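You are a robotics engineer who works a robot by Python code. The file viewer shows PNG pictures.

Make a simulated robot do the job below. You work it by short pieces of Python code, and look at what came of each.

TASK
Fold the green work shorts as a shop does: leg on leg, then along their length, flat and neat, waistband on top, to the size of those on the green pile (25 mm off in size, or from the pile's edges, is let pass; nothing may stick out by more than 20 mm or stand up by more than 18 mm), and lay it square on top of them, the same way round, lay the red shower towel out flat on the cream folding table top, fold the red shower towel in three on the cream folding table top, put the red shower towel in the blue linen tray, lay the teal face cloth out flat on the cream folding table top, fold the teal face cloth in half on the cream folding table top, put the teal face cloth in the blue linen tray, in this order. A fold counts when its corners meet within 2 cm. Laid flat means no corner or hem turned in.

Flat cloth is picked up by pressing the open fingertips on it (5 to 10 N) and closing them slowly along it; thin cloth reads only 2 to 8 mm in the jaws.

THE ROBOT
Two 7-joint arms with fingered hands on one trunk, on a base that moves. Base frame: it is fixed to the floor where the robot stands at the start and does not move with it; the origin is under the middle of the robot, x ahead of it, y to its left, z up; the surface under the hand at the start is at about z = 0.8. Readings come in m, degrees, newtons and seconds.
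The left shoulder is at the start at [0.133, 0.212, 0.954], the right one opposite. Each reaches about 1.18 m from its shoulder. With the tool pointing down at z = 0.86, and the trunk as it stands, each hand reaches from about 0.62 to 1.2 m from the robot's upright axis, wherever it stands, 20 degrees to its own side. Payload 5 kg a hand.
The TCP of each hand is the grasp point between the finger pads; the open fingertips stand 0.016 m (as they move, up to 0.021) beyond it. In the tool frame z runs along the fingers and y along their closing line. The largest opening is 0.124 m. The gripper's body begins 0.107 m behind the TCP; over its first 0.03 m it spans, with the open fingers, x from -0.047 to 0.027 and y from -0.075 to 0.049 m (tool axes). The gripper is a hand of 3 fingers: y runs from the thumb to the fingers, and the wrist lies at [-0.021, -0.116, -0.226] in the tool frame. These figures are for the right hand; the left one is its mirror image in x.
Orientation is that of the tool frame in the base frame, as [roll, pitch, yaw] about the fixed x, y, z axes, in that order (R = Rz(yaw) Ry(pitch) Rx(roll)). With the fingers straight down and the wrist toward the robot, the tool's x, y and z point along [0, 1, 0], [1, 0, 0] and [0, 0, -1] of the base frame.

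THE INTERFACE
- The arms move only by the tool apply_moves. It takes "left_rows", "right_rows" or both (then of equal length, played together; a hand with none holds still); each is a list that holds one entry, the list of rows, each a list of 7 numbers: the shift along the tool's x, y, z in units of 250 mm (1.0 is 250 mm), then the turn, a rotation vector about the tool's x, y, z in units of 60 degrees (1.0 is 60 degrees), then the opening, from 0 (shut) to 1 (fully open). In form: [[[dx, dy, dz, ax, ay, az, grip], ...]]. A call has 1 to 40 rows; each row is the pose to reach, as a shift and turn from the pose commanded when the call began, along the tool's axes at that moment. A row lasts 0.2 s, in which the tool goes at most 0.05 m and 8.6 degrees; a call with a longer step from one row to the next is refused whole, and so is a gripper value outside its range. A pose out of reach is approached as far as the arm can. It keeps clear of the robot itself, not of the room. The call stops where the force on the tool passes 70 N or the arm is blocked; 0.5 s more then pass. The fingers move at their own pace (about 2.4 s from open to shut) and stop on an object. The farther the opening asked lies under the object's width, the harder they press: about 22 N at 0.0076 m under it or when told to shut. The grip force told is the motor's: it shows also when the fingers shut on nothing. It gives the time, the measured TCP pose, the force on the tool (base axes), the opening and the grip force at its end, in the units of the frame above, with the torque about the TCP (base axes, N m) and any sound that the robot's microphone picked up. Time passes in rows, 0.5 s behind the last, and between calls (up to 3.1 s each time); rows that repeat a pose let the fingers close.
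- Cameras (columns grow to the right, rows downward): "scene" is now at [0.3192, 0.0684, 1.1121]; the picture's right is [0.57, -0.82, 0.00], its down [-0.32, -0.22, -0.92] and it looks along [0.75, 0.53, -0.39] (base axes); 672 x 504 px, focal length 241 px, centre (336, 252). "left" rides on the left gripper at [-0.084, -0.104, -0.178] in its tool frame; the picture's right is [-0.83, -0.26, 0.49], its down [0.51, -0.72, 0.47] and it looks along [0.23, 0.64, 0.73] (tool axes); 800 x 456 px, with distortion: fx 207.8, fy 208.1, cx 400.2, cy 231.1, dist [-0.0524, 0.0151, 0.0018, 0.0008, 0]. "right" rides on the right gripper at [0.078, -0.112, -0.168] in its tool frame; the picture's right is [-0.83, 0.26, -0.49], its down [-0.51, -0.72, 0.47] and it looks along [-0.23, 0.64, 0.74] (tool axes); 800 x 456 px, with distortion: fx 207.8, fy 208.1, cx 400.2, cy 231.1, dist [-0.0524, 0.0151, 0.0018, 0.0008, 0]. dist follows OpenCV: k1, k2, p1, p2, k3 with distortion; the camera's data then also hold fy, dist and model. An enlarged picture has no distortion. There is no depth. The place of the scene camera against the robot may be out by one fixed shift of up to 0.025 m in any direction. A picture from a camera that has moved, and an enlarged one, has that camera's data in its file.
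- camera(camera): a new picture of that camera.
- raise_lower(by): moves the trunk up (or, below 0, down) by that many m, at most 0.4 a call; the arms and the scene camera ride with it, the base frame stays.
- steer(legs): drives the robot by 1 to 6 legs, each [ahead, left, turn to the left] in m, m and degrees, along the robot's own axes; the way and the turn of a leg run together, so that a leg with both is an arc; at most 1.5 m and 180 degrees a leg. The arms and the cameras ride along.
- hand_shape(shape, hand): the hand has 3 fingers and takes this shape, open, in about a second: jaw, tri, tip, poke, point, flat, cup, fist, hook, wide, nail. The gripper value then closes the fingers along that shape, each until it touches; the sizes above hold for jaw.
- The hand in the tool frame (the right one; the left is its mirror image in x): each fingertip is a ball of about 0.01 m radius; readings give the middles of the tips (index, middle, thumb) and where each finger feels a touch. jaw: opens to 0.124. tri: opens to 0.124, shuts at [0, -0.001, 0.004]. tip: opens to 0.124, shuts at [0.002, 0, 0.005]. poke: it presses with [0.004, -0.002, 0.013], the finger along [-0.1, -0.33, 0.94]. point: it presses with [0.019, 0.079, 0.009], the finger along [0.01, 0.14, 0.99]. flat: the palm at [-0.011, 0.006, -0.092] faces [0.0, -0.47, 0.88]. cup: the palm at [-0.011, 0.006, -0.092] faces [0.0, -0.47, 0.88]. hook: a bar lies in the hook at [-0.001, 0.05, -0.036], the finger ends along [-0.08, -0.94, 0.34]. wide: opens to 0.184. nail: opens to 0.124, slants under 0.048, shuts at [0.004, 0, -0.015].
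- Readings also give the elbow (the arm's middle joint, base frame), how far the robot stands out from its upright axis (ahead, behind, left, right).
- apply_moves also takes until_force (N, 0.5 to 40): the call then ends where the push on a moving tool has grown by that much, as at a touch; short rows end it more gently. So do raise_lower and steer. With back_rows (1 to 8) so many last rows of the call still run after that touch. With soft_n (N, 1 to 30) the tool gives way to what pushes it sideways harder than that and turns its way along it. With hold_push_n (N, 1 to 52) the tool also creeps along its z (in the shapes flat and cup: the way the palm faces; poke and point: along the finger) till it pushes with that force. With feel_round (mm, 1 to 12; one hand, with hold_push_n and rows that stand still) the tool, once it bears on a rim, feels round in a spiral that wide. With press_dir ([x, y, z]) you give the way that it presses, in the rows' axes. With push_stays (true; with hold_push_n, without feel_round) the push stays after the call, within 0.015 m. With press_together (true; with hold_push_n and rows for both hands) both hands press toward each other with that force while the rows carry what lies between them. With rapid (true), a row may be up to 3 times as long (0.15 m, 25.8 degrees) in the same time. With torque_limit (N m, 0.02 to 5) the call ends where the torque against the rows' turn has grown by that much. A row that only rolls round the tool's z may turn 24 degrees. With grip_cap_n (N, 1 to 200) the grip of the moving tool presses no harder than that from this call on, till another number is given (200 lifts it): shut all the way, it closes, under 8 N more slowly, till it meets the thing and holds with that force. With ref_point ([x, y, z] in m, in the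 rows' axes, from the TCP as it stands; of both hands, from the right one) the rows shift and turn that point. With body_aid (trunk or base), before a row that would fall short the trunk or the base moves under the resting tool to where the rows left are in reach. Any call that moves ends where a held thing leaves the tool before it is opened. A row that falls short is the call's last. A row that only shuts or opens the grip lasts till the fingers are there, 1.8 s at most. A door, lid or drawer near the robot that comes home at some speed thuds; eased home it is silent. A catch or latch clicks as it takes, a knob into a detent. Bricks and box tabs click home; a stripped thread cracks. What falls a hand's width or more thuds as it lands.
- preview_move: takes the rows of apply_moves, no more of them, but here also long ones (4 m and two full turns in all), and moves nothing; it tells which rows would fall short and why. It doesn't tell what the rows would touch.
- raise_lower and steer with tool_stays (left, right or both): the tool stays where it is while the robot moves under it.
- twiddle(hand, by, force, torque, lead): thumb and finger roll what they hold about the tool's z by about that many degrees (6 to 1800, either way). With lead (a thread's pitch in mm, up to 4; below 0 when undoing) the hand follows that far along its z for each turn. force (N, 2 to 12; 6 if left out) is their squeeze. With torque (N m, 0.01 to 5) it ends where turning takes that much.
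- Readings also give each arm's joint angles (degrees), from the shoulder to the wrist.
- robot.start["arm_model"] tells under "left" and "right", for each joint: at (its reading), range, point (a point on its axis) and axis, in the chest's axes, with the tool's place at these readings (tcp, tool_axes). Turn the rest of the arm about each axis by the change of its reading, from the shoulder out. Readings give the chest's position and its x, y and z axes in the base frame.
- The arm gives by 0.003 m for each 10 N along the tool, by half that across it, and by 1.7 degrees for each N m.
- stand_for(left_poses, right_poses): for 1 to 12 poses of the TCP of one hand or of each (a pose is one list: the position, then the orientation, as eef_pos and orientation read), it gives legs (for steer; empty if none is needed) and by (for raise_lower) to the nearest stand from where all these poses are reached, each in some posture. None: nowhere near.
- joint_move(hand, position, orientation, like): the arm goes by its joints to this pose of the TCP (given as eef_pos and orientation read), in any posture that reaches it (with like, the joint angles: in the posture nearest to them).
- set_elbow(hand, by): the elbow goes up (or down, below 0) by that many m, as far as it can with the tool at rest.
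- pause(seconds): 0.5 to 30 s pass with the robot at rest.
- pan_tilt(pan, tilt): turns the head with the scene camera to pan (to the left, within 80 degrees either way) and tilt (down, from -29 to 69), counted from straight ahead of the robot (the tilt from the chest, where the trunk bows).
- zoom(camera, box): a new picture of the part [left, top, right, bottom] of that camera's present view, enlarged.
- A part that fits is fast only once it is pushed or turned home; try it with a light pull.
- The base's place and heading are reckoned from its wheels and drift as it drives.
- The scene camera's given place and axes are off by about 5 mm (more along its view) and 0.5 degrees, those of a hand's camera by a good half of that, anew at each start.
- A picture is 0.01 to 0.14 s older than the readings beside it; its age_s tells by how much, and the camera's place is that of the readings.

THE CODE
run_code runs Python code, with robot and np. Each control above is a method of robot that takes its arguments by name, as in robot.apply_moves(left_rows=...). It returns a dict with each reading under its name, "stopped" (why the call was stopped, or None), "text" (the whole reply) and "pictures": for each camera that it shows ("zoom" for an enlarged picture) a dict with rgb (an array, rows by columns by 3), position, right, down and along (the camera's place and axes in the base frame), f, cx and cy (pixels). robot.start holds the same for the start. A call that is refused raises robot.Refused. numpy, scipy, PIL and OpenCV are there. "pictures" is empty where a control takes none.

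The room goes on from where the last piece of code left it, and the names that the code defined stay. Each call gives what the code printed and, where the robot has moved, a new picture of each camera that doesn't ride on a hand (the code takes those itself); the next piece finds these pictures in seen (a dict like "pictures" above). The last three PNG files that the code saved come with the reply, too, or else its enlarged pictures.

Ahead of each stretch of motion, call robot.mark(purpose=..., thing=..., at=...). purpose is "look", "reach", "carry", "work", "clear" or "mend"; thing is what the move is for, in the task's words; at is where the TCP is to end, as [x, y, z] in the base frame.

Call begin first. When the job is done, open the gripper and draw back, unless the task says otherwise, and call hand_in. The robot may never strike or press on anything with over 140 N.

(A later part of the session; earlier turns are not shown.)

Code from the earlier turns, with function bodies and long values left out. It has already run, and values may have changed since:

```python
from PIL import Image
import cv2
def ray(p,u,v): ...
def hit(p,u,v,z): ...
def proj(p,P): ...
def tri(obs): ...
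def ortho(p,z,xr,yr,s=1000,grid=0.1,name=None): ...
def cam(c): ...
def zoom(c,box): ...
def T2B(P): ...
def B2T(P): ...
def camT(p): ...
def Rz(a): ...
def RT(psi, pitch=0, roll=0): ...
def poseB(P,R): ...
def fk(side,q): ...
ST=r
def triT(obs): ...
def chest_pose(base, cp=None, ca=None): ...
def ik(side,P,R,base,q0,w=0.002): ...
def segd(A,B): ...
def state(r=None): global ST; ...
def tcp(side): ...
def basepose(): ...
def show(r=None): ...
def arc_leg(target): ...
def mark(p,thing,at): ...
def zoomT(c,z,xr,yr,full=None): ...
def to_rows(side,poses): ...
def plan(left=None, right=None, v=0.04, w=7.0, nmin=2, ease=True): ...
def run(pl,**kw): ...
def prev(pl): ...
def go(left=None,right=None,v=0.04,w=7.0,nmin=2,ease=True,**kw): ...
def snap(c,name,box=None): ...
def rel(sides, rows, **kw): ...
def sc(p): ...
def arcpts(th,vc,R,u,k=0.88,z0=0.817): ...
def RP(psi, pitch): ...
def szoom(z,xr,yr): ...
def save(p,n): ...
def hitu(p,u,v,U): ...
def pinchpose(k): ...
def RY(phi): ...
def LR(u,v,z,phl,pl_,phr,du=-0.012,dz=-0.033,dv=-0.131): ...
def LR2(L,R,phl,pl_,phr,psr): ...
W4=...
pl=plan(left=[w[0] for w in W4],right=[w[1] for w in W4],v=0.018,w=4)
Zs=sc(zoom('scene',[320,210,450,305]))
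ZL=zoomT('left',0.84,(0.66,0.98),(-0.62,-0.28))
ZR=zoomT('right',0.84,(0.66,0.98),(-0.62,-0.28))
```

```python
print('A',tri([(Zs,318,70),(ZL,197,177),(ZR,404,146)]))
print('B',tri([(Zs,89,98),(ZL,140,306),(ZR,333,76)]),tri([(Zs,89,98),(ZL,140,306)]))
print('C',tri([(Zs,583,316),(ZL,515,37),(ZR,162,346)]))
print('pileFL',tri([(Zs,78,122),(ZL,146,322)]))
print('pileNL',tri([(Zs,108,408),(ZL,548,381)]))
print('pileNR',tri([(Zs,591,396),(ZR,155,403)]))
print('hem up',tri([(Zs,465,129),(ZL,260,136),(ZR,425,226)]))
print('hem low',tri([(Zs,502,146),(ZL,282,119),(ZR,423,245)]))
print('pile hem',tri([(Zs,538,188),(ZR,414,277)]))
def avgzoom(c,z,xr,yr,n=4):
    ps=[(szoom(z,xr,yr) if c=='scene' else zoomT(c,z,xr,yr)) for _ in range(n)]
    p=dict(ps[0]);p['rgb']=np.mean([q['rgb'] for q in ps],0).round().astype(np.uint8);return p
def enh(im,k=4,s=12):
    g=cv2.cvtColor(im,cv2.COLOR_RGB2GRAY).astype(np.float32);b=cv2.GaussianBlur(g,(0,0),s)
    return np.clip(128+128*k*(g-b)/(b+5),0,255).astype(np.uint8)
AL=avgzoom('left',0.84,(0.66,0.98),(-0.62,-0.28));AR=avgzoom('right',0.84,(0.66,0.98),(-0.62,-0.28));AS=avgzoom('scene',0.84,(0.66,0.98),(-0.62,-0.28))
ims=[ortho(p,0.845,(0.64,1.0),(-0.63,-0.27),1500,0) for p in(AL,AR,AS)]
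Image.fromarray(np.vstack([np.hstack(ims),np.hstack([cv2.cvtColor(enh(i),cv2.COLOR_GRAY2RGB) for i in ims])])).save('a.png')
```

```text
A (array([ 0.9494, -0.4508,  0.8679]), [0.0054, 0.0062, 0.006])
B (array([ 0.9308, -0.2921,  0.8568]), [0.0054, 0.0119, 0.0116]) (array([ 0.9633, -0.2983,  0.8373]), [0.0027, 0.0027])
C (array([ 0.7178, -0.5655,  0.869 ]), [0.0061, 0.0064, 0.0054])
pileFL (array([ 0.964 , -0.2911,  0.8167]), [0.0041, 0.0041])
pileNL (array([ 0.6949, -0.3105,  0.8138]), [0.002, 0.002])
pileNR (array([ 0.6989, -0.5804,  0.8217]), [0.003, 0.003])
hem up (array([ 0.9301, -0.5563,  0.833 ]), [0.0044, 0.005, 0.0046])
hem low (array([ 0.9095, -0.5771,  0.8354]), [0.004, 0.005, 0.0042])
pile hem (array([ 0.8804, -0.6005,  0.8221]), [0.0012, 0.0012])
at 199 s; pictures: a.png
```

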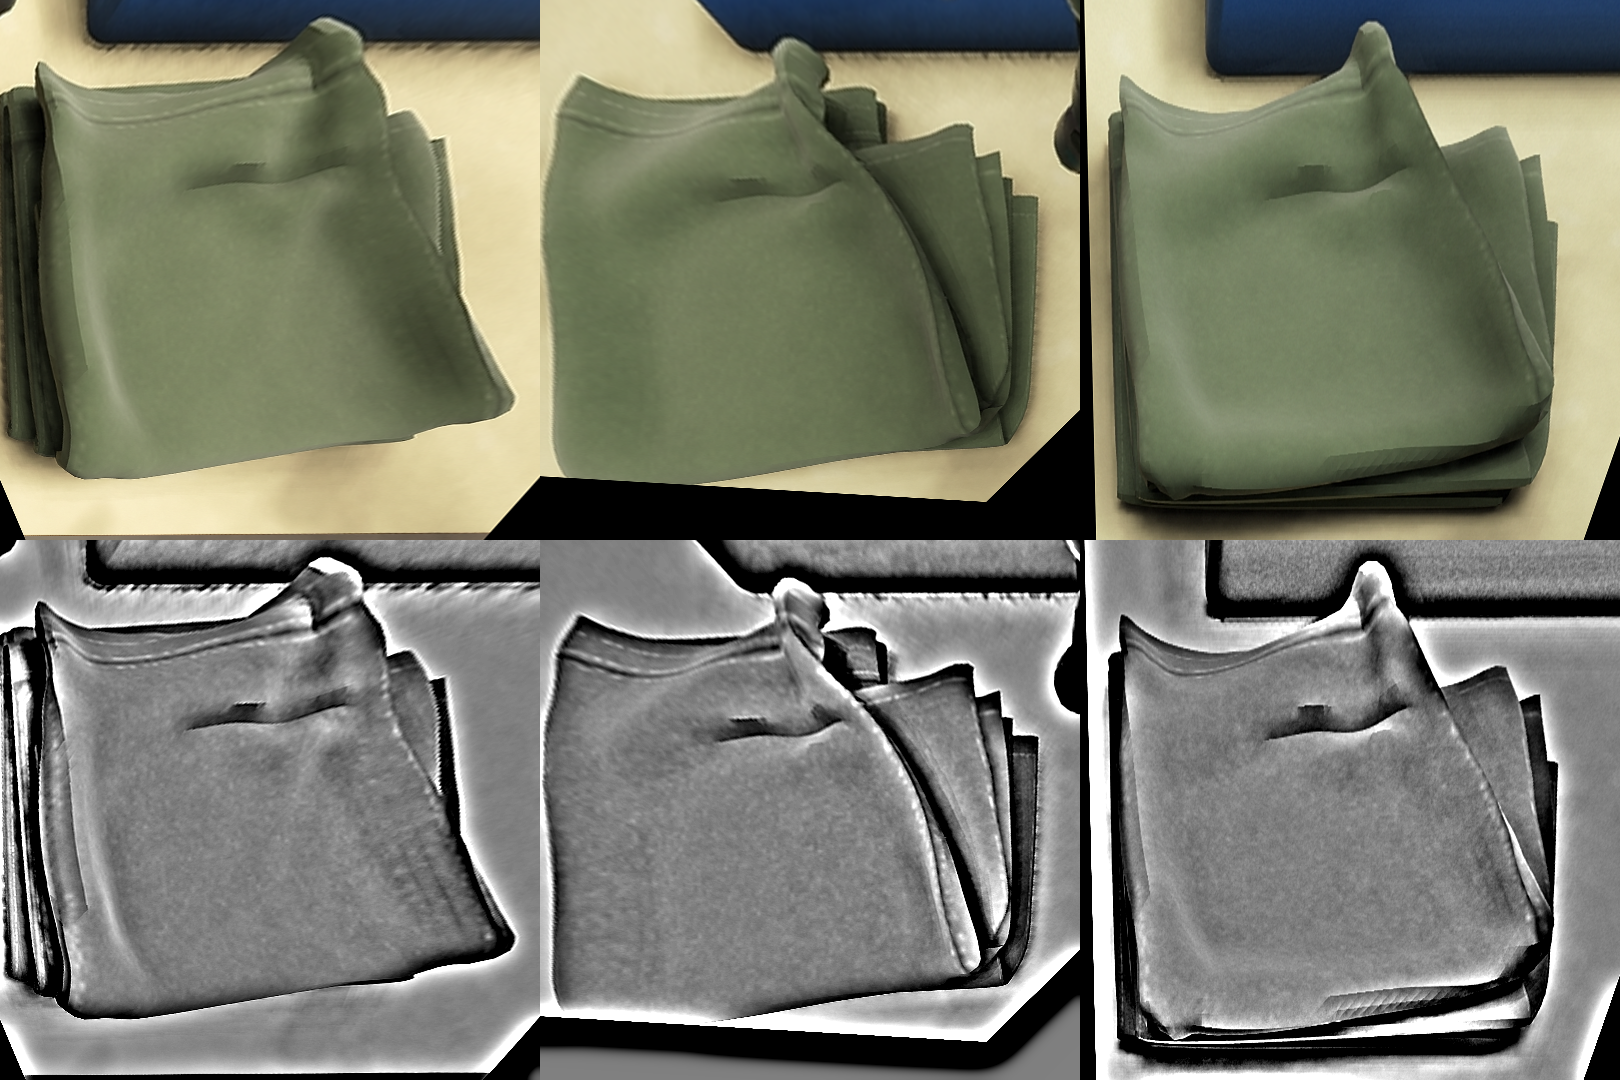

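```python
def hp(p,s1=0.8,s2=5):
    g=np.log(cv2.cvtColor(p['rgb'],cv2.COLOR_RGB2GRAY).astype(np.float32)+8)
    return g
def warp(p,g,z,xr,yr,s,off=(0,0,0)):
    H=int((xr[1]-xr[0])*s);W=int((yr[1]-yr[0])*s)
    X,Y=np.meshgrid(xr[1]-np.arange(H)/s,yr[1]-np.arange(W)/s,indexing='ij')
    uv=np.nan_to_num(proj(p,np.stack([X-off[0],Y-off[1],np.zeros_like(X)+z-off[2]],-1)),nan=-10).astype(np.float32)
    w=cv2.remap(g,uv[...,0],uv[...,1],cv2.INTER_LINEAR,borderMode=cv2.BORDER_REPLICATE)
    d=cv2.GaussianBlur(w,(0,0),0.9)-cv2.GaussianBlur(w,(0,0),3.0)
    return d/np.sqrt(cv2.GaussianBlur(d*d,(0,0),4)+1e-6)
def fitoff(pa,pb,xr,yr,zs,s=1000,m=18):
    ga,gb=hp(pa),hp(pb);best=[]
    for z in zs:
        a=warp(pa,ga,z,xr,yr,s);b=warp(pb,gb,z,(xr[0]-m/s,xr[1]+m/s),(yr[0]-m/s,yr[1]+m/s),s)
        r=cv2.matchTemplate(b,a,cv2.TM_CCOEFF_NORMED);i,j=np.unravel_index(r.argmax(),r.shape)
        best.append((round(z,3),round(float(r.max()),2),(i-m)/s,(j-m)/s))
    return best
zs=[0.835,0.84,0.845,0.85]
print('R-L',fitoff(AR,AL,(0.75,0.83),(-0.48,-0.38),zs))
print('R-S',fitoff(AR,AS,(0.75,0.83),(-0.48,-0.38),zs))
print('S-L',fitoff(AS,AL,(0.75,0.83),(-0.48,-0.38),zs))
```

```text
R-L [(0.835, 0.11, np.float64(0.002), np.float64(-0.011)), (0.84, 0.71, np.float64(-0.008), np.float64(0.013)), (0.845, 0.72, np.float64(-0.007), np.float64(0.003)), (0.85, 0.7, np.float64(-0.006), np.float64(-0.006))]
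R-S [(0.835, 0.71, np.float64(-0.008), np.float64(0.015)), (0.84, 0.73, np.float64(-0.004), np.float64(0.01)), (0.845, 0.65, np.float64(0.0), np.float64(0.005)), (0.85, 0.62, np.float64(0.005), np.float64(-0.001))]
S-L [(0.835, 0.64, np.float64(0.0), np.float64(0.007)), (0.84, 0.69, np.float64(-0.004), np.float64(0.003)), (0.845, 0.71, np.float64(-0.007), np.float64(-0.001)), (0.85, 0.69, np.float64(-0.011), np.float64(-0.005))]
at 199 s; pictures: none, as the robot has not moved
```

```python
def sweep(views,offs,xr,yr,zs,s=1000,win=4.5):
    gs=[hp(p) for p in views];vol=[]
    for z in zs:
        ws=[warp(p,g,z,xr,yr,s,o) for p,g,o in zip(views,gs,offs)]
        cs=[cv2.GaussianBlur(ws[i]*ws[j],(0,0),win) for i in range(len(ws)) for j in range(i)]
        cs=np.sort(np.array(cs),0)
        vol.append(cs[-1] if len(cs)==1 else 0.5*cs[-1]+0.5*cs.mean(0))
    vol=np.array(vol);k=vol.argmax(0)
    return np.array(zs)[k],vol.max(0)
def showH(H,C,xr,yr,name,lo,hi,thr=0.3,s=1000,up=2.6,step=20):
    col=cv2.applyColorMap(np.clip((H-lo)/(hi-lo)*255,0,255).astype(np.uint8),cv2.COLORMAP_JET)[...,::-1].copy()
    col[C<thr]=40
    col=cv2.resize(col,None,fx=up,fy=up,interpolation=cv2.INTER_NEAREST)
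    for i in range(step//2,H.shape[0],step):
        for j in range(step//2,H.shape[1],step):
            m=C[i-2:i+3,j-2:j+3]>thr
            if m.mean()>0.5: cv2.putText(col,'%d'%round((np.median(H[i-2:i+3,j-2:j+3][m])-0.8)*1000),(int(j*up)-9,int(i*up)+5),0,0.45,(0,0,0),1,cv2.LINE_AA)
        cv2.putText(col,'%.2f'%(xr[1]-i/s),(0,int(i*up)+4),0,0.38,(255,255,255),1)
    for j in range(step//2,H.shape[1],step): cv2.putText(col,'%.2f'%(yr[1]-j/s),(int(j*up)-18,10),0,0.36,(255,255,255),1)
    Image.fromarray(col).save(name)
xr,yr=(0.65,1.0),(-0.63,-0.26)
H,C=sweep([AR,AL,AS],[(0,0,0),(-0.0066,0,0),(0.002,0.003,0)],xr,yr,np.arange(0.815,0.895,0.001))
showH(H,C,xr,yr,'a.png',0.82,0.885)
```

```text
at 199 s; pictures: a.png
```

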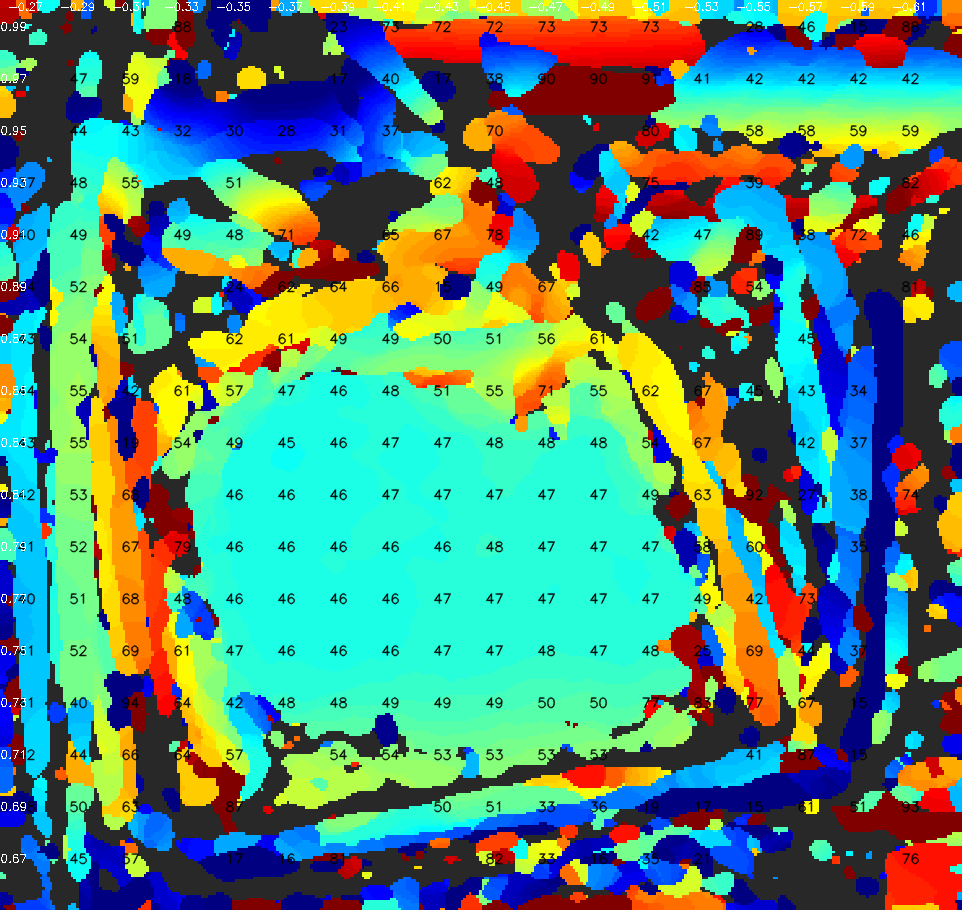

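```python
mark('mend','green work shorts',[0.928,-0.456,0.868])
pl=plan(right=[([0.915,-0.50,0.915],RT(65,10),0.42),([0.928,-0.458,0.895],RT(80,10),0.38),([0.928,-0.457,0.867],RT(80,10),0.38)],v=0.02)
prev(pl);show(run(pl))
save(sc(zoom('scene',[320,200,450,298])),'a.png');snap('right','b.png',[240,130,540,370]);save(zoomT('left',0.85,(0.82,1.0),(-0.55,-0.28)),'c.png')
```

```text
rows 11 every row is in reach
right fingertips at the last pose, as now bent (base frame): [[1.012, -0.082, 0.869], [1.036, -0.078, 0.869], [1.034, -0.162, 0.857]]
t 202.1 stopped None base [-0.02   -0.2996  0.1   ]
left [ 0.88   -0.1998  0.9301] z [ 0.15 -0.15 -0.98] y [ 0.69 -0.69  0.21] F [-0.3  0.  -0.3] gap 0.0518 ff 0.0 
    q [83.4, 32.1, -46.5, 83.4, 66.4, -58.6, -11.3] elb [0.41 0.15 1.01]
right [ 0.928  -0.4572  0.8672] z [ 0.02  0.17 -0.99] y [0.17 0.97 0.17] F [-0.   0.8  0.5] gap 0.0475 ff 0.0 
    q [91.2, 18.4, -34.4, 40.3, 83.7, -82.5, -74.2] elb [ 0.48 -0.64  1.05]
  > right joints allow a turn about the tool's z of: [200.0, -10.0]
at 202 s; pictures: scene, a.png, b.png, c.png
```

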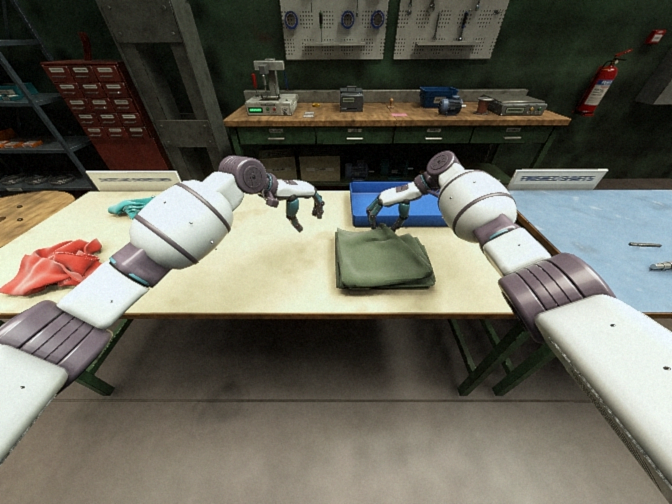

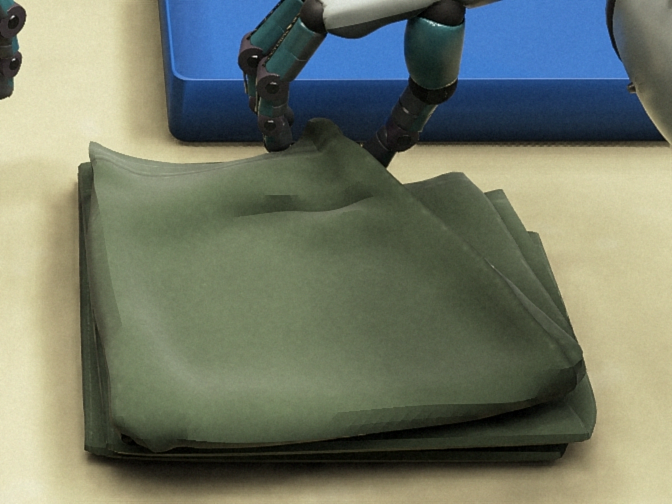

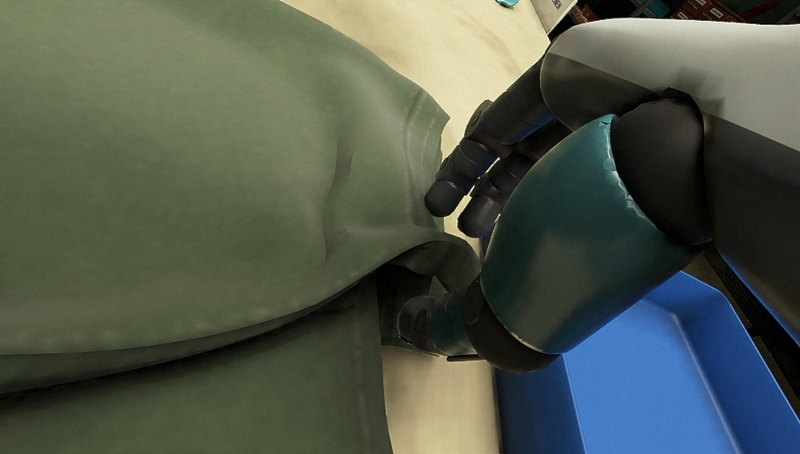

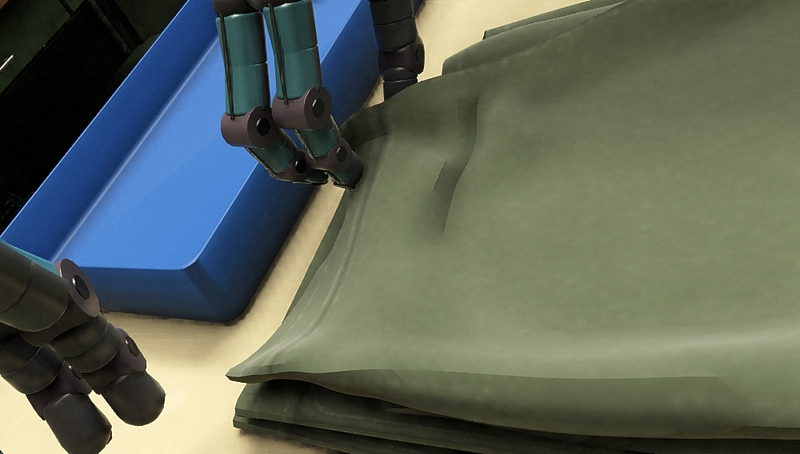

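```python
rel(['right'],[([0,0,0],g) for g in (0.31,0.24,0.17,0.10,0.04,0,0)])
show(go(right=[([0.922,-0.452,0.89],RT(80,18),0),([0.905,-0.44,0.922],RT(80,26),0)],v=0.012,w=4))
save(sc(zoom('scene',[320,200,450,298])),'a.png');snap('right','b.png',[220,130,560,420]);save(zoomT('left',0.85,(0.82,1.0),(-0.55,-0.28)),'c.png')
```

```text
t 206.7 stopped None base [-0.0201 -0.2996  0.1   ]
left [ 0.8799 -0.1999  0.93  ] z [ 0.15 -0.15 -0.98] y [ 0.69 -0.69  0.21] F [-0.2  0.1 -0.6] gap 0.0518 ff 0.0 
    q [83.4, 32.1, -46.5, 83.4, 66.5, -58.6, -11.3] elb [0.41 0.15 1.01]
right [ 0.9049 -0.4405  0.9216] z [ 0.09  0.43 -0.9 ] y [0.16 0.89 0.44] F [ 0.2  0.8 -0.3] gap 0.0038 ff 22.0 
    q [84.4, 21.8, -26.3, 52.5, 94.1, -81.1, -72.0] elb [ 0.45 -0.67  1.01]
  > right joints allow a turn about the tool's z of: [230.0, -30.0]
at 207 s; pictures: scene, a.png, b.png, c.png
```

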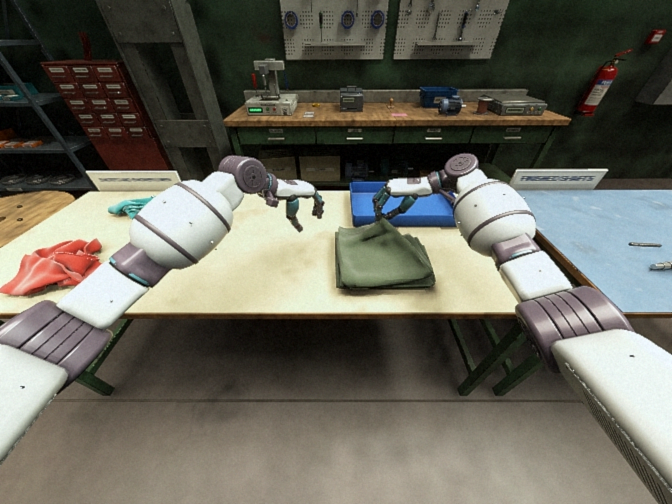

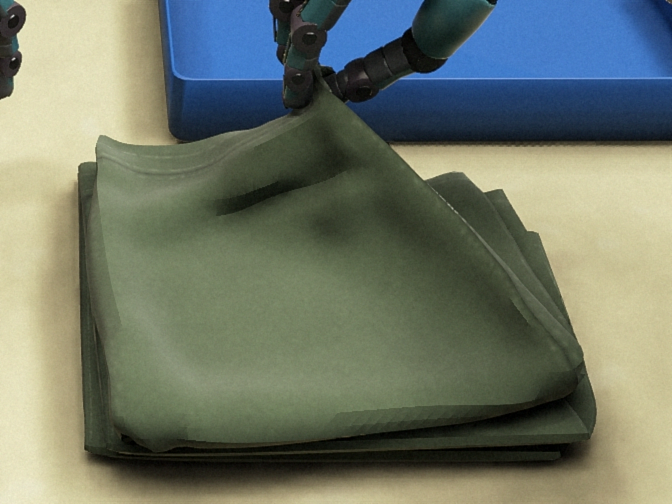

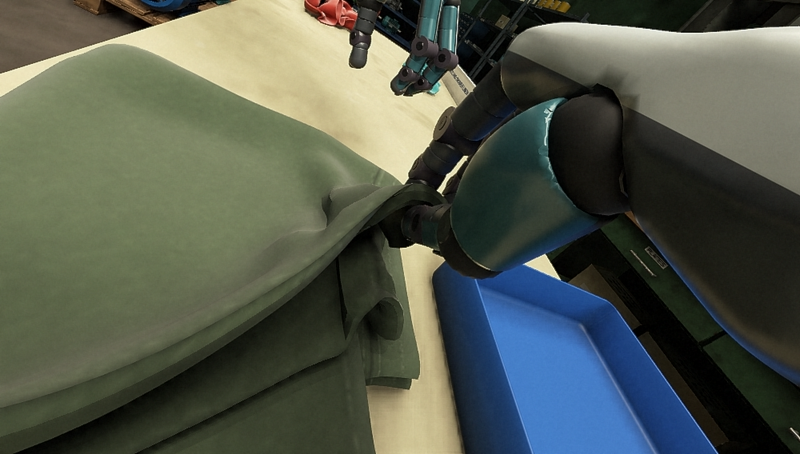

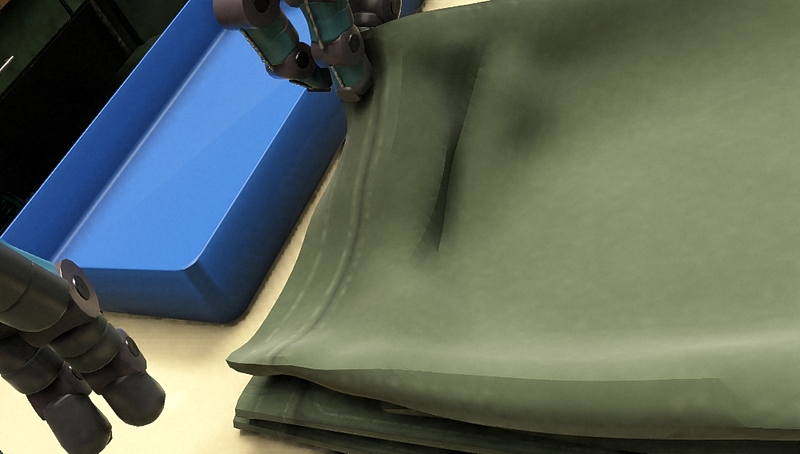

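```python
def bright(p,name,gam=0.55):
    im=p['rgb'].astype(np.float32)/255;Image.fromarray((np.clip(im,0,1)**gam*255).astype(np.uint8)).save(name)
def avgbox(c,box,n=4):
    ps=[zoom(c,box) for _ in range(n)];p=dict(ps[0]);p['rgb']=np.mean([q['rgb'] for q in ps],0).round().astype(np.uint8)
    return sc(p) if c=='scene' else camT(p)
ZR=avgbox('right',[330,250,500,410]);bright(ZR,'a.png')
o=ortho(ZR,0.845,(0.82,1.0),(-0.56,-0.34),3500,0.02);Image.fromarray(((o/255.)**0.55*255).astype(np.uint8)).save('b.png');print(ZR['position'])
```

```text
[ 0.8108 -0.5794  1.0132]
at 207 s; pictures: a.png, b.png
```

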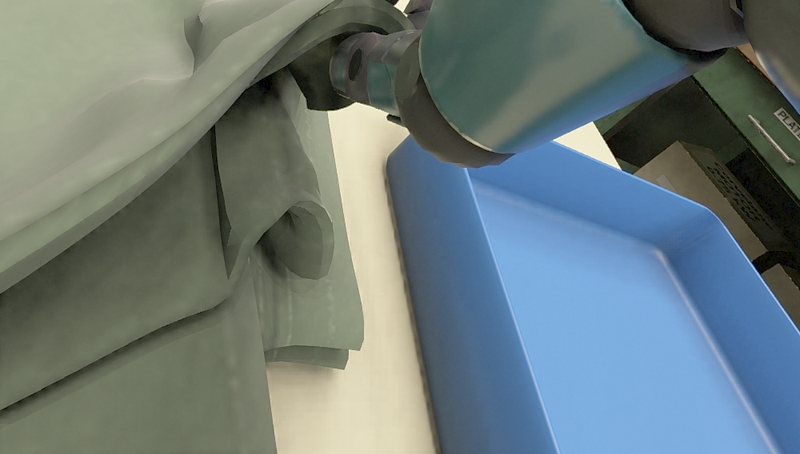

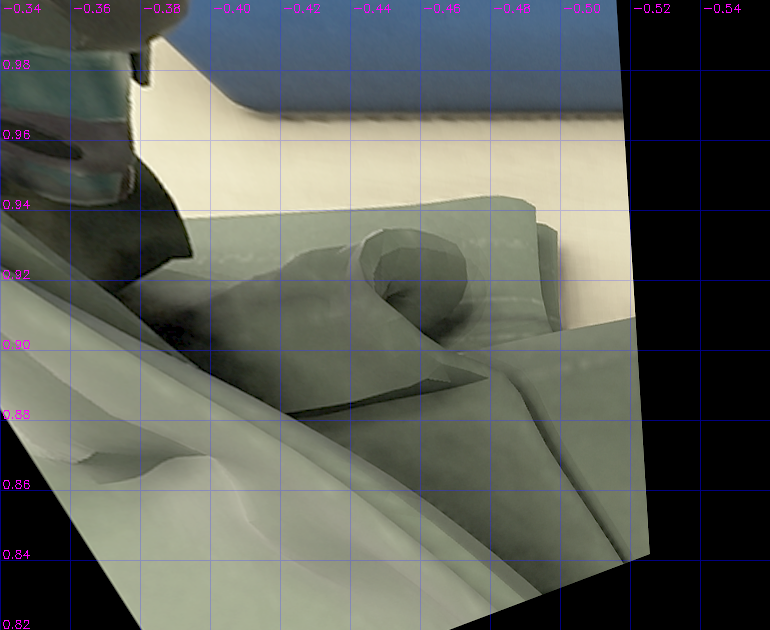

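```python
ZR1=ZR
mark('mend','green work shorts',[0.925,-0.475,0.886])
go(right=[([0.926,-0.462,0.90],RT(82,32),0),([0.928,-0.470,0.886],RT(84,35),0)],v=0.012,w=4)
show(go(right=[([0.922,-0.485,0.886],RT(85,35),0.36)],v=0.004,w=4,nmin=6,ease=False))
ZR=avgbox('right',[310,220,500,400]);bright(ZR,'a.png');save(sc(zoom('scene',[320,200,450,298])),'b.png')
P,R=tcp('right');print([P+R@np.array(t) for t in ST['right_fingertips']],ZR['position'])
```

```text
t 210.7 stopped None base [-0.0201 -0.2996  0.1   ]
left [ 0.8798 -0.2     0.9302] z [ 0.15 -0.15 -0.98] y [ 0.69 -0.69  0.21] F [-0.1  0.  -0.6] gap 0.0518 ff 0.1 
    q [83.4, 32.2, -46.5, 83.5, 66.4, -58.7, -11.2] elb [0.41 0.15 1.01]
right [ 0.9215 -0.4839  0.8858] z [ 0.04  0.57 -0.82] y [0.07 0.82 0.57] F [0.2 0.8 0.1] gap 0.0443 ff 0.0 
    q [94.6, 16.5, -22.8, 18.9, 98.9, -91.7, -96.1] elb [ 0.5  -0.63  1.08]
  > right joints allow a turn about the tool's z of: [210.0, 0.0]
[array([ 0.9151, -0.4544,  0.9001]), array([ 0.9399, -0.4562,  0.8997]), array([ 0.9198, -0.5079,  0.8637])] [ 0.8365 -0.6491  0.9536]
at 211 s; pictures: scene, a.png, b.png
```

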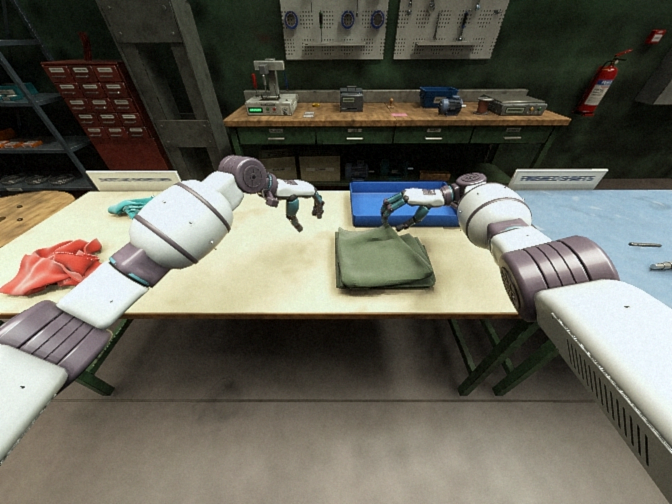

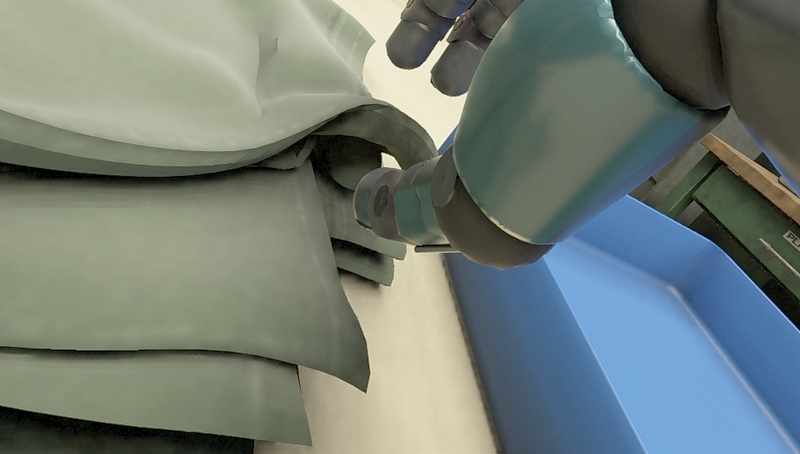

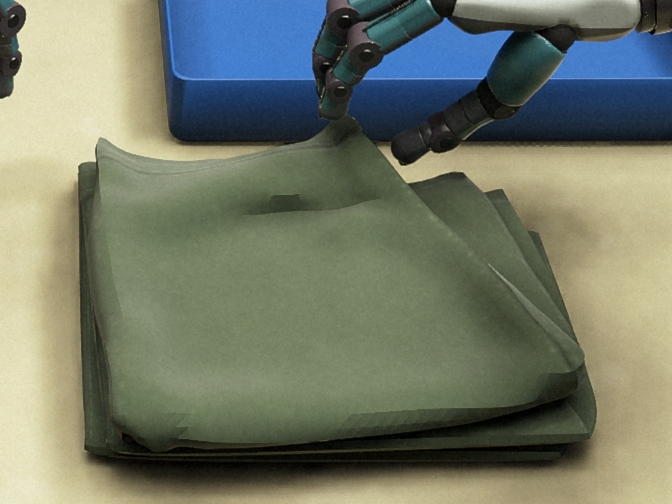

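```python
print('spiral bottom',tri([(ZR1,308,279),(ZR,352,188)]))
print('spiral far',tri([(ZR1,333,235),(ZR,381,158)]))
print('valley',tri([(ZR1,228,282),(ZR,297,160)]))
print('pile corner',tri([(ZR1,362,348),(ZR,405,259)]))
def hitv(p,u,v,V):
    o,d=ray(p,u,v);return o+d*(V-o[1])/d[1]
for uv in [(315,135),(340,135),(370,108),(400,115),(430,145),(405,168),(381,158),(352,188)]:
    print(uv,hitv(ZR,*uv,-0.46),hitv(ZR,*uv,-0.475))
Z=avgbox('right',[370,255,430,315],6);bright(Z,'a.png',0.45)
```

```text
spiral bottom (array([ 0.9269, -0.4675,  0.8349]), [0.0017, 0.0017])
spiral far (array([ 0.9336, -0.4559,  0.8468]), [0.0003, 0.0003])
valley (array([ 0.8932, -0.4791,  0.8432]), [0.0, 0.0])
pile corner (array([ 0.9619, -0.4788,  0.8195]), [0.0002, 0.0002])
(315, 135) [ 0.8999 -0.46    0.8456] [ 0.8949 -0.475   0.8542]
(340, 135) [ 0.9094 -0.46    0.8508] [ 0.9036 -0.475   0.8589]
(370, 108) [ 0.9135 -0.46    0.8685] [ 0.9074 -0.475   0.8752]
(400, 115) [ 0.9269 -0.46    0.872 ] [ 0.9197 -0.475   0.8784]
(430, 145) [ 0.9477 -0.46    0.8657] [ 0.9388 -0.475   0.8726]
(405, 168) [ 0.9446 -0.46    0.8499] [ 0.936  -0.475   0.8581]
(381, 158) [ 0.9318 -0.46    0.8492] [ 0.9243 -0.475   0.8575]
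(352, 188) [ 0.9291 -0.46    0.8292] [ 0.9217 -0.475   0.839 ]
at 211 s; pictures: a.png
```

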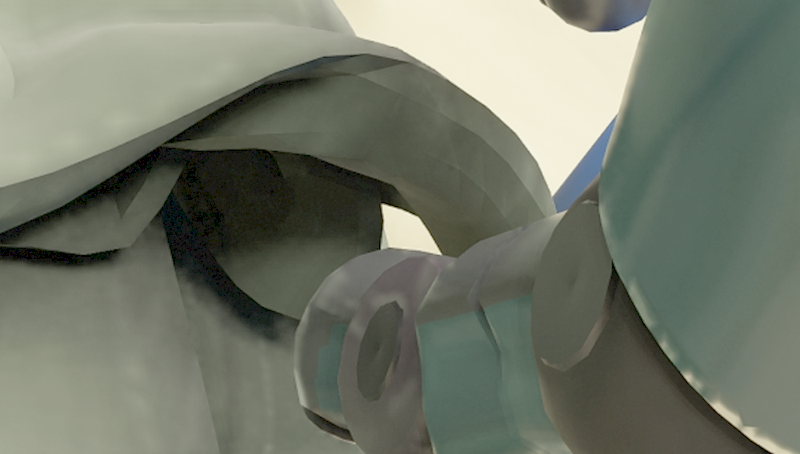

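```python
mark('mend','green work shorts',tcp('right')[0])
show(robot.steer(legs=[[0.11,-0.03,0.0]],tool_stays='both'))
ZR=avgbox('right',[310,220,500,400]);bright(ZR,'a.png')
print('pile corner check',hit(ZR,405,259,0.8195))
def tip(side,i):
    P,R=tcp(side);return P+R@np.array(ST[side+'_fingertips'][i])
print(tip('right',2))
```

```text
t 214.0 stopped None base [ 0.0896 -0.3206  0.3   ]
left [ 0.878  -0.1961  0.9302] z [ 0.15 -0.15 -0.98] y [ 0.7  -0.69  0.21] F [-0.3  0.  -0.5] gap 0.0518 ff 0.0 
    q [74.9, 43.0, -43.6, 103.4, 64.5, -59.5, -2.1] elb [0.45 0.2  1.  ]
right [ 0.9216 -0.4805  0.8866] z [ 0.04  0.57 -0.82] y [0.07 0.82 0.57] F [0.3 0.8 0.1] gap 0.0443 ff 0.1 
    q [70.7, 25.8, -19.2, 66.2, 102.5, -84.4, -73.9] elb [ 0.49 -0.73  0.93]
pile corner check [ 0.9745 -0.4613  0.8195]
[ 0.92   -0.5045  0.8645]
at 214 s; pictures: scene, a.png
```

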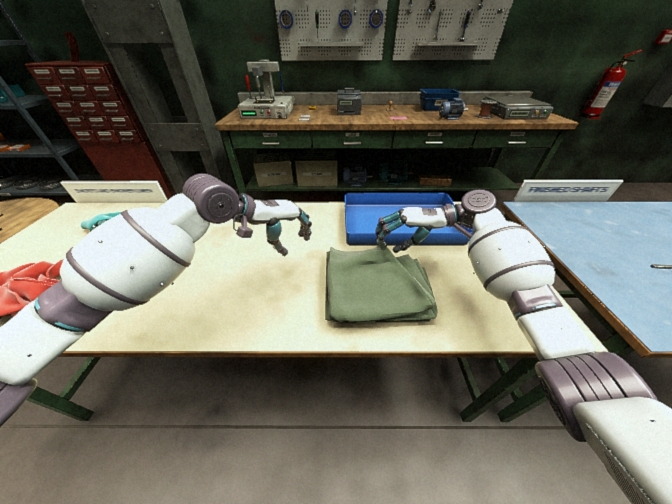

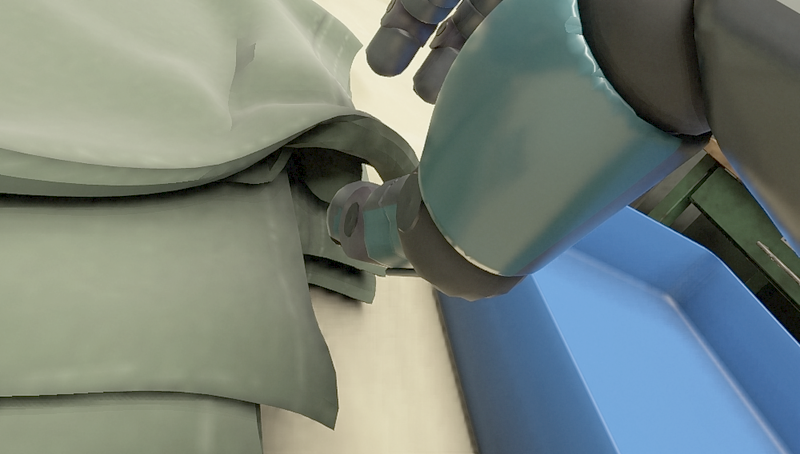

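```python
print(ZR['f'],ZR['cx'],ZR['cy'],ZR['position'])
print('spiral bottom',hit(ZR,330,203,0.8349),'far',hit(ZR,364,165,0.8468),'valley',hit(ZR,266,180,0.8432))
```

```text
509.5 388.2 27.7 [ 0.8449 -0.6385  0.9581]
spiral bottom [ 0.9246 -0.4664  0.8349] far [ 0.9359 -0.4477  0.8468] valley [ 0.8918 -0.4804  0.8432]
at 214 s; pictures: none, as the robot has not moved
```

```python
def thumbpose(T,R,g):
    half=0.0105+0.061*g
    return (np.array(T)-R@np.array([0,-half,0.003]),R,g)
Rr=RT(88,28)
mark('mend','green work shorts',[0.92,-0.415,0.895])
show(go(right=[thumbpose([0.915,-0.497,0.851],Rr,0.55),thumbpose([0.915,-0.475,0.848],Rr,0.55),thumbpose([0.915,-0.452,0.848],Rr,0.55)],v=0.008,w=3))
print(tip('right',2))
ZR=avgbox('right',[300,230,500,400]);bright(ZR,'a.png')
show(go(right=[thumbpose([0.922,-0.452,0.878],Rr,0.55)],v=0.008,w=3))
ZR=avgbox('right',[300,230,500,400]);bright(ZR,'b.png');save(sc(zoom('scene',[315,215,455,335])),'c.png')
```

```text
t 217.4 stopped None base [ 0.0897 -0.3205  0.3   ]
left [ 0.8778 -0.1962  0.9304] z [ 0.15 -0.15 -0.98] y [ 0.7  -0.69  0.21] F [-0.3  0.  -0.5] gap 0.0518 ff 0.1 
    q [74.9, 43.0, -43.6, 103.4, 64.5, -59.5, -2.1] elb [0.45 0.2  1.  ]
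right [ 0.9152 -0.4155  0.8712] z [ 0.02  0.47 -0.88] y [0.03 0.88 0.47] F [0.3 0.5 0.2] gap 0.0682 ff 0.1 
    q [71.8, 22.9, -24.4, 69.4, 95.8, -82.4, -70.1] elb [ 0.5  -0.71  0.93]
  > right joints allow a turn about the tool's z of: [220.0, -110.0]
[ 0.9142 -0.454   0.8455]
t 218.9 stopped None base [ 0.0897 -0.3205  0.3   ]
left [ 0.8779 -0.1961  0.9304] z [ 0.15 -0.15 -0.98] y [ 0.7  -0.69  0.21] F [-0.3  0.  -0.5] gap 0.0518 ff 0.0 
    q [74.9, 43.0, -43.6, 103.4, 64.5, -59.5, -2.1] elb [0.45 0.2  1.  ]
right [ 0.9236 -0.4146  0.9013] z [ 0.02  0.46 -0.89] y [0.03 0.88 0.46] F [ 0.1  0.6 -0.1] gap 0.0679 ff 0.0 
    q [74.2, 22.8, -24.4, 69.5, 95.5, -83.5, -67.8] elb [ 0.51 -0.71  0.95]
  > right joints allow a turn about the tool's z of: [220.0, -110.0]
at 219 s; pictures: scene, a.png, b.png, c.png
```

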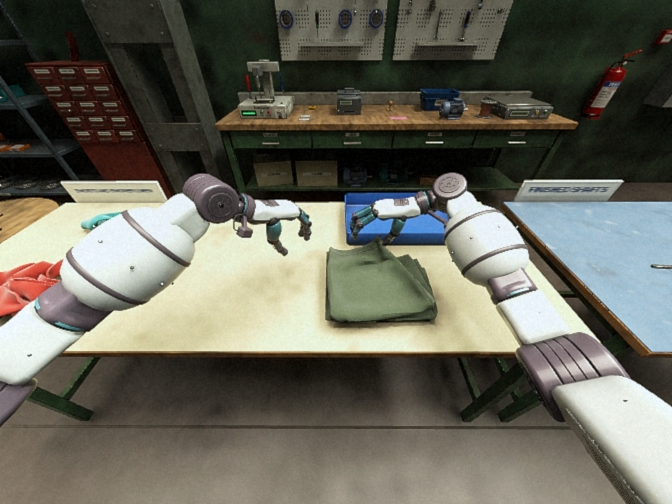

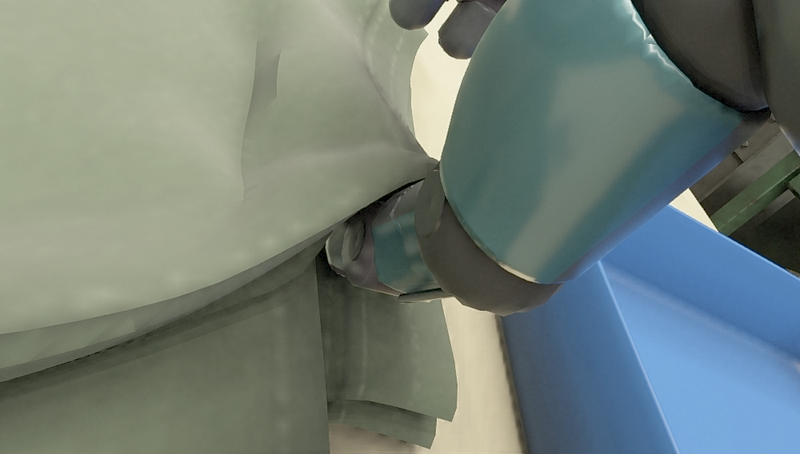

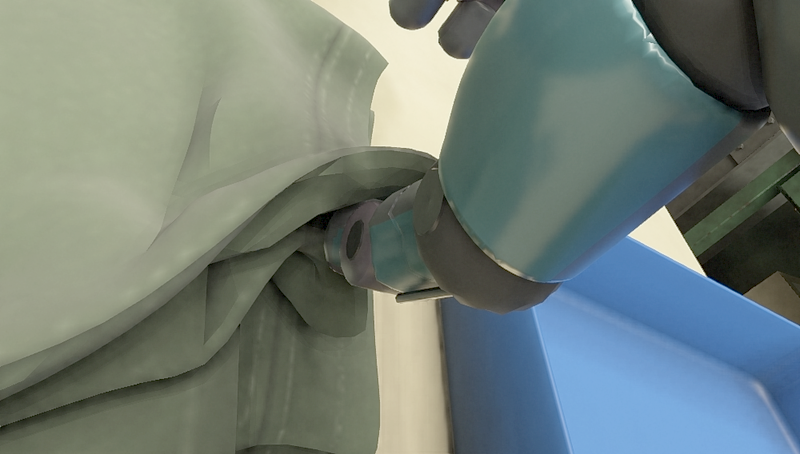

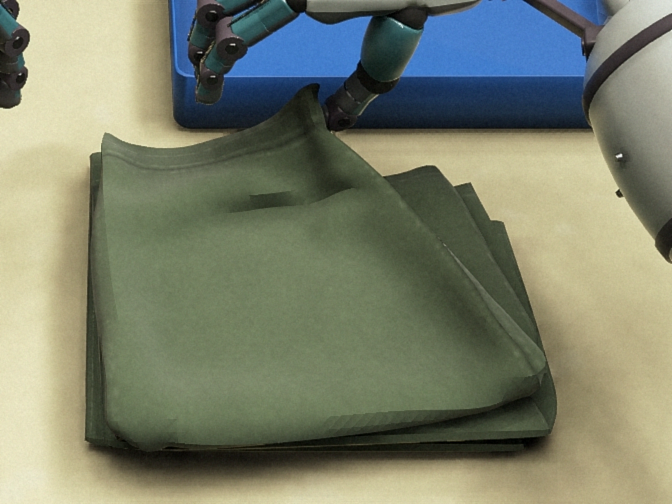

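```python
Z2_=avgbox('right',[345,265,425,330],6);bright(Z2_,'a.png',0.45);print(Z2_['position'])
o=ortho(Z2_,0.84,(0.85,0.98),(-0.53,-0.36),4500,0.02);Image.fromarray(((o/255.)**0.5*255).astype(np.uint8)).save('b.png')
```

```text
[ 0.8533 -0.5638  0.9896]
at 219 s; pictures: a.png, b.png
```

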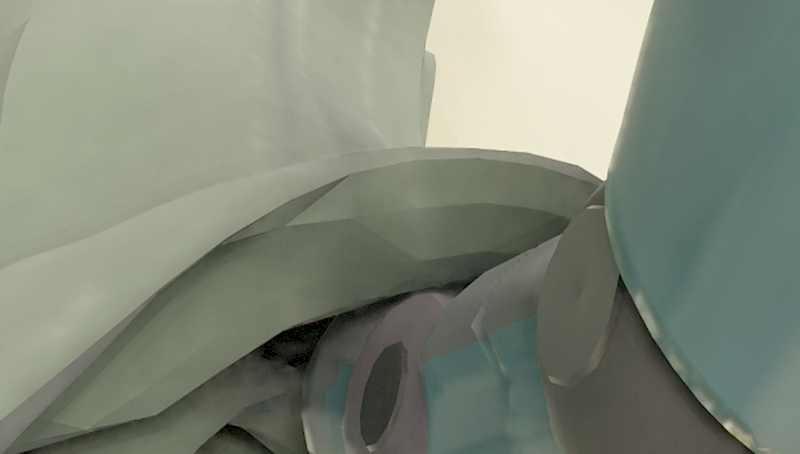

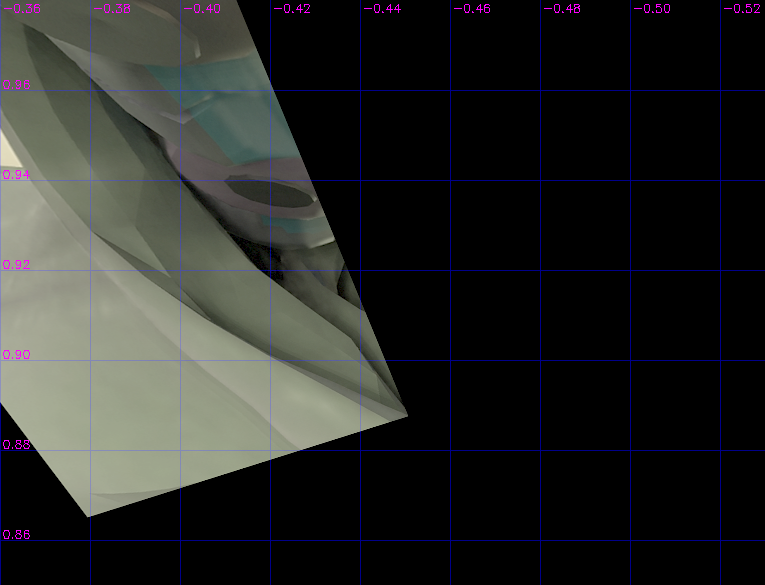

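```python
Z2_=avgbox('right',[325,295,425,352],6);bright(Z2_,'a.png',0.45);print(Z2_['position'])
o=ortho(Z2_,0.84,(0.85,0.98),(-0.53,-0.36),4500,0.02);Image.fromarray(((o/255.)**0.5*255).astype(np.uint8)).save('b.png')
```

```text
[ 0.8533 -0.5638  0.9896]
at 219 s; pictures: a.png, b.png
```

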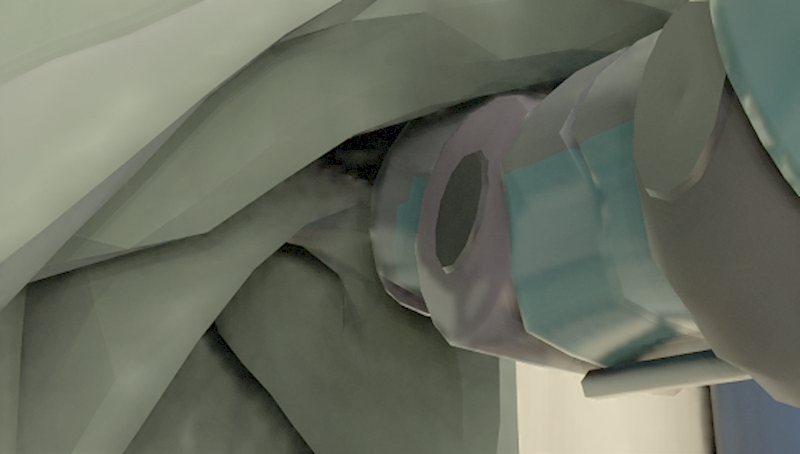

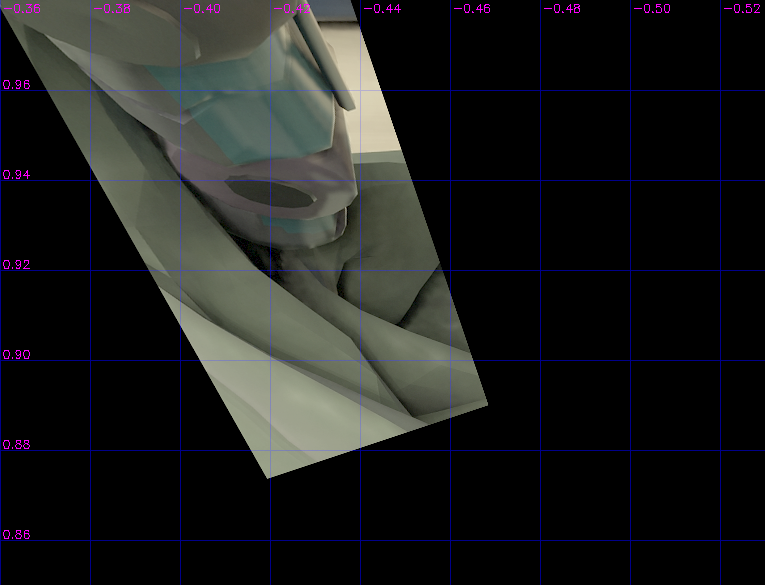

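```python
mark('mend','green work shorts',[0.925,-0.41,0.868])
go(right=[thumbpose([0.916,-0.440,0.872],Rr,0.55)],v=0.008,w=3)
r=go(right=[thumbpose([0.924,-0.447,0.838],Rr,0.55)],v=0.004,ease=False,until_force=8)
show(r);print(tip('right',2))
ZR=avgbox('right',[300,230,500,400]);bright(ZR,'a.png');save(sc(zoom('scene',[315,215,455,335])),'c.png')
```

```text
t 223.2 stopped stopped in row 9 (right hand): the force on the tool changed by as much as was asked; the commanded pose now lies on the row's line, as far along as the tool got base [ 0.0897 -0.3205  0.3   ]
left [ 0.8773 -0.1959  0.9305] z [ 0.15 -0.15 -0.98] y [ 0.7  -0.69  0.21] F [-0.4  0.  -0.5] gap 0.0518 ff 0.0 
    q [74.9, 43.0, -43.6, 103.4, 64.5, -59.5, -2.1] elb [0.45 0.2  1.  ]
right [ 0.9242 -0.4095  0.8692] z [ 0.01  0.47 -0.88] y [0.03 0.88 0.47] F [0.1 0.5 3.8] gap 0.0667 ff 0.1 
    q [73.1, 21.6, -24.5, 66.8, 95.1, -82.9, -70.7] elb [ 0.51 -0.7   0.94]
  > right joints allow a turn about the tool's z of: [160.0, -110.0]
  > stopped in row 9 (right hand): the force on the tool changed by as much as was asked; the commanded pose now lies on the row's line, as far along as the tool got
[ 0.9229 -0.4472  0.8456]
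at 223 s; pictures: scene, a.png, c.png
```

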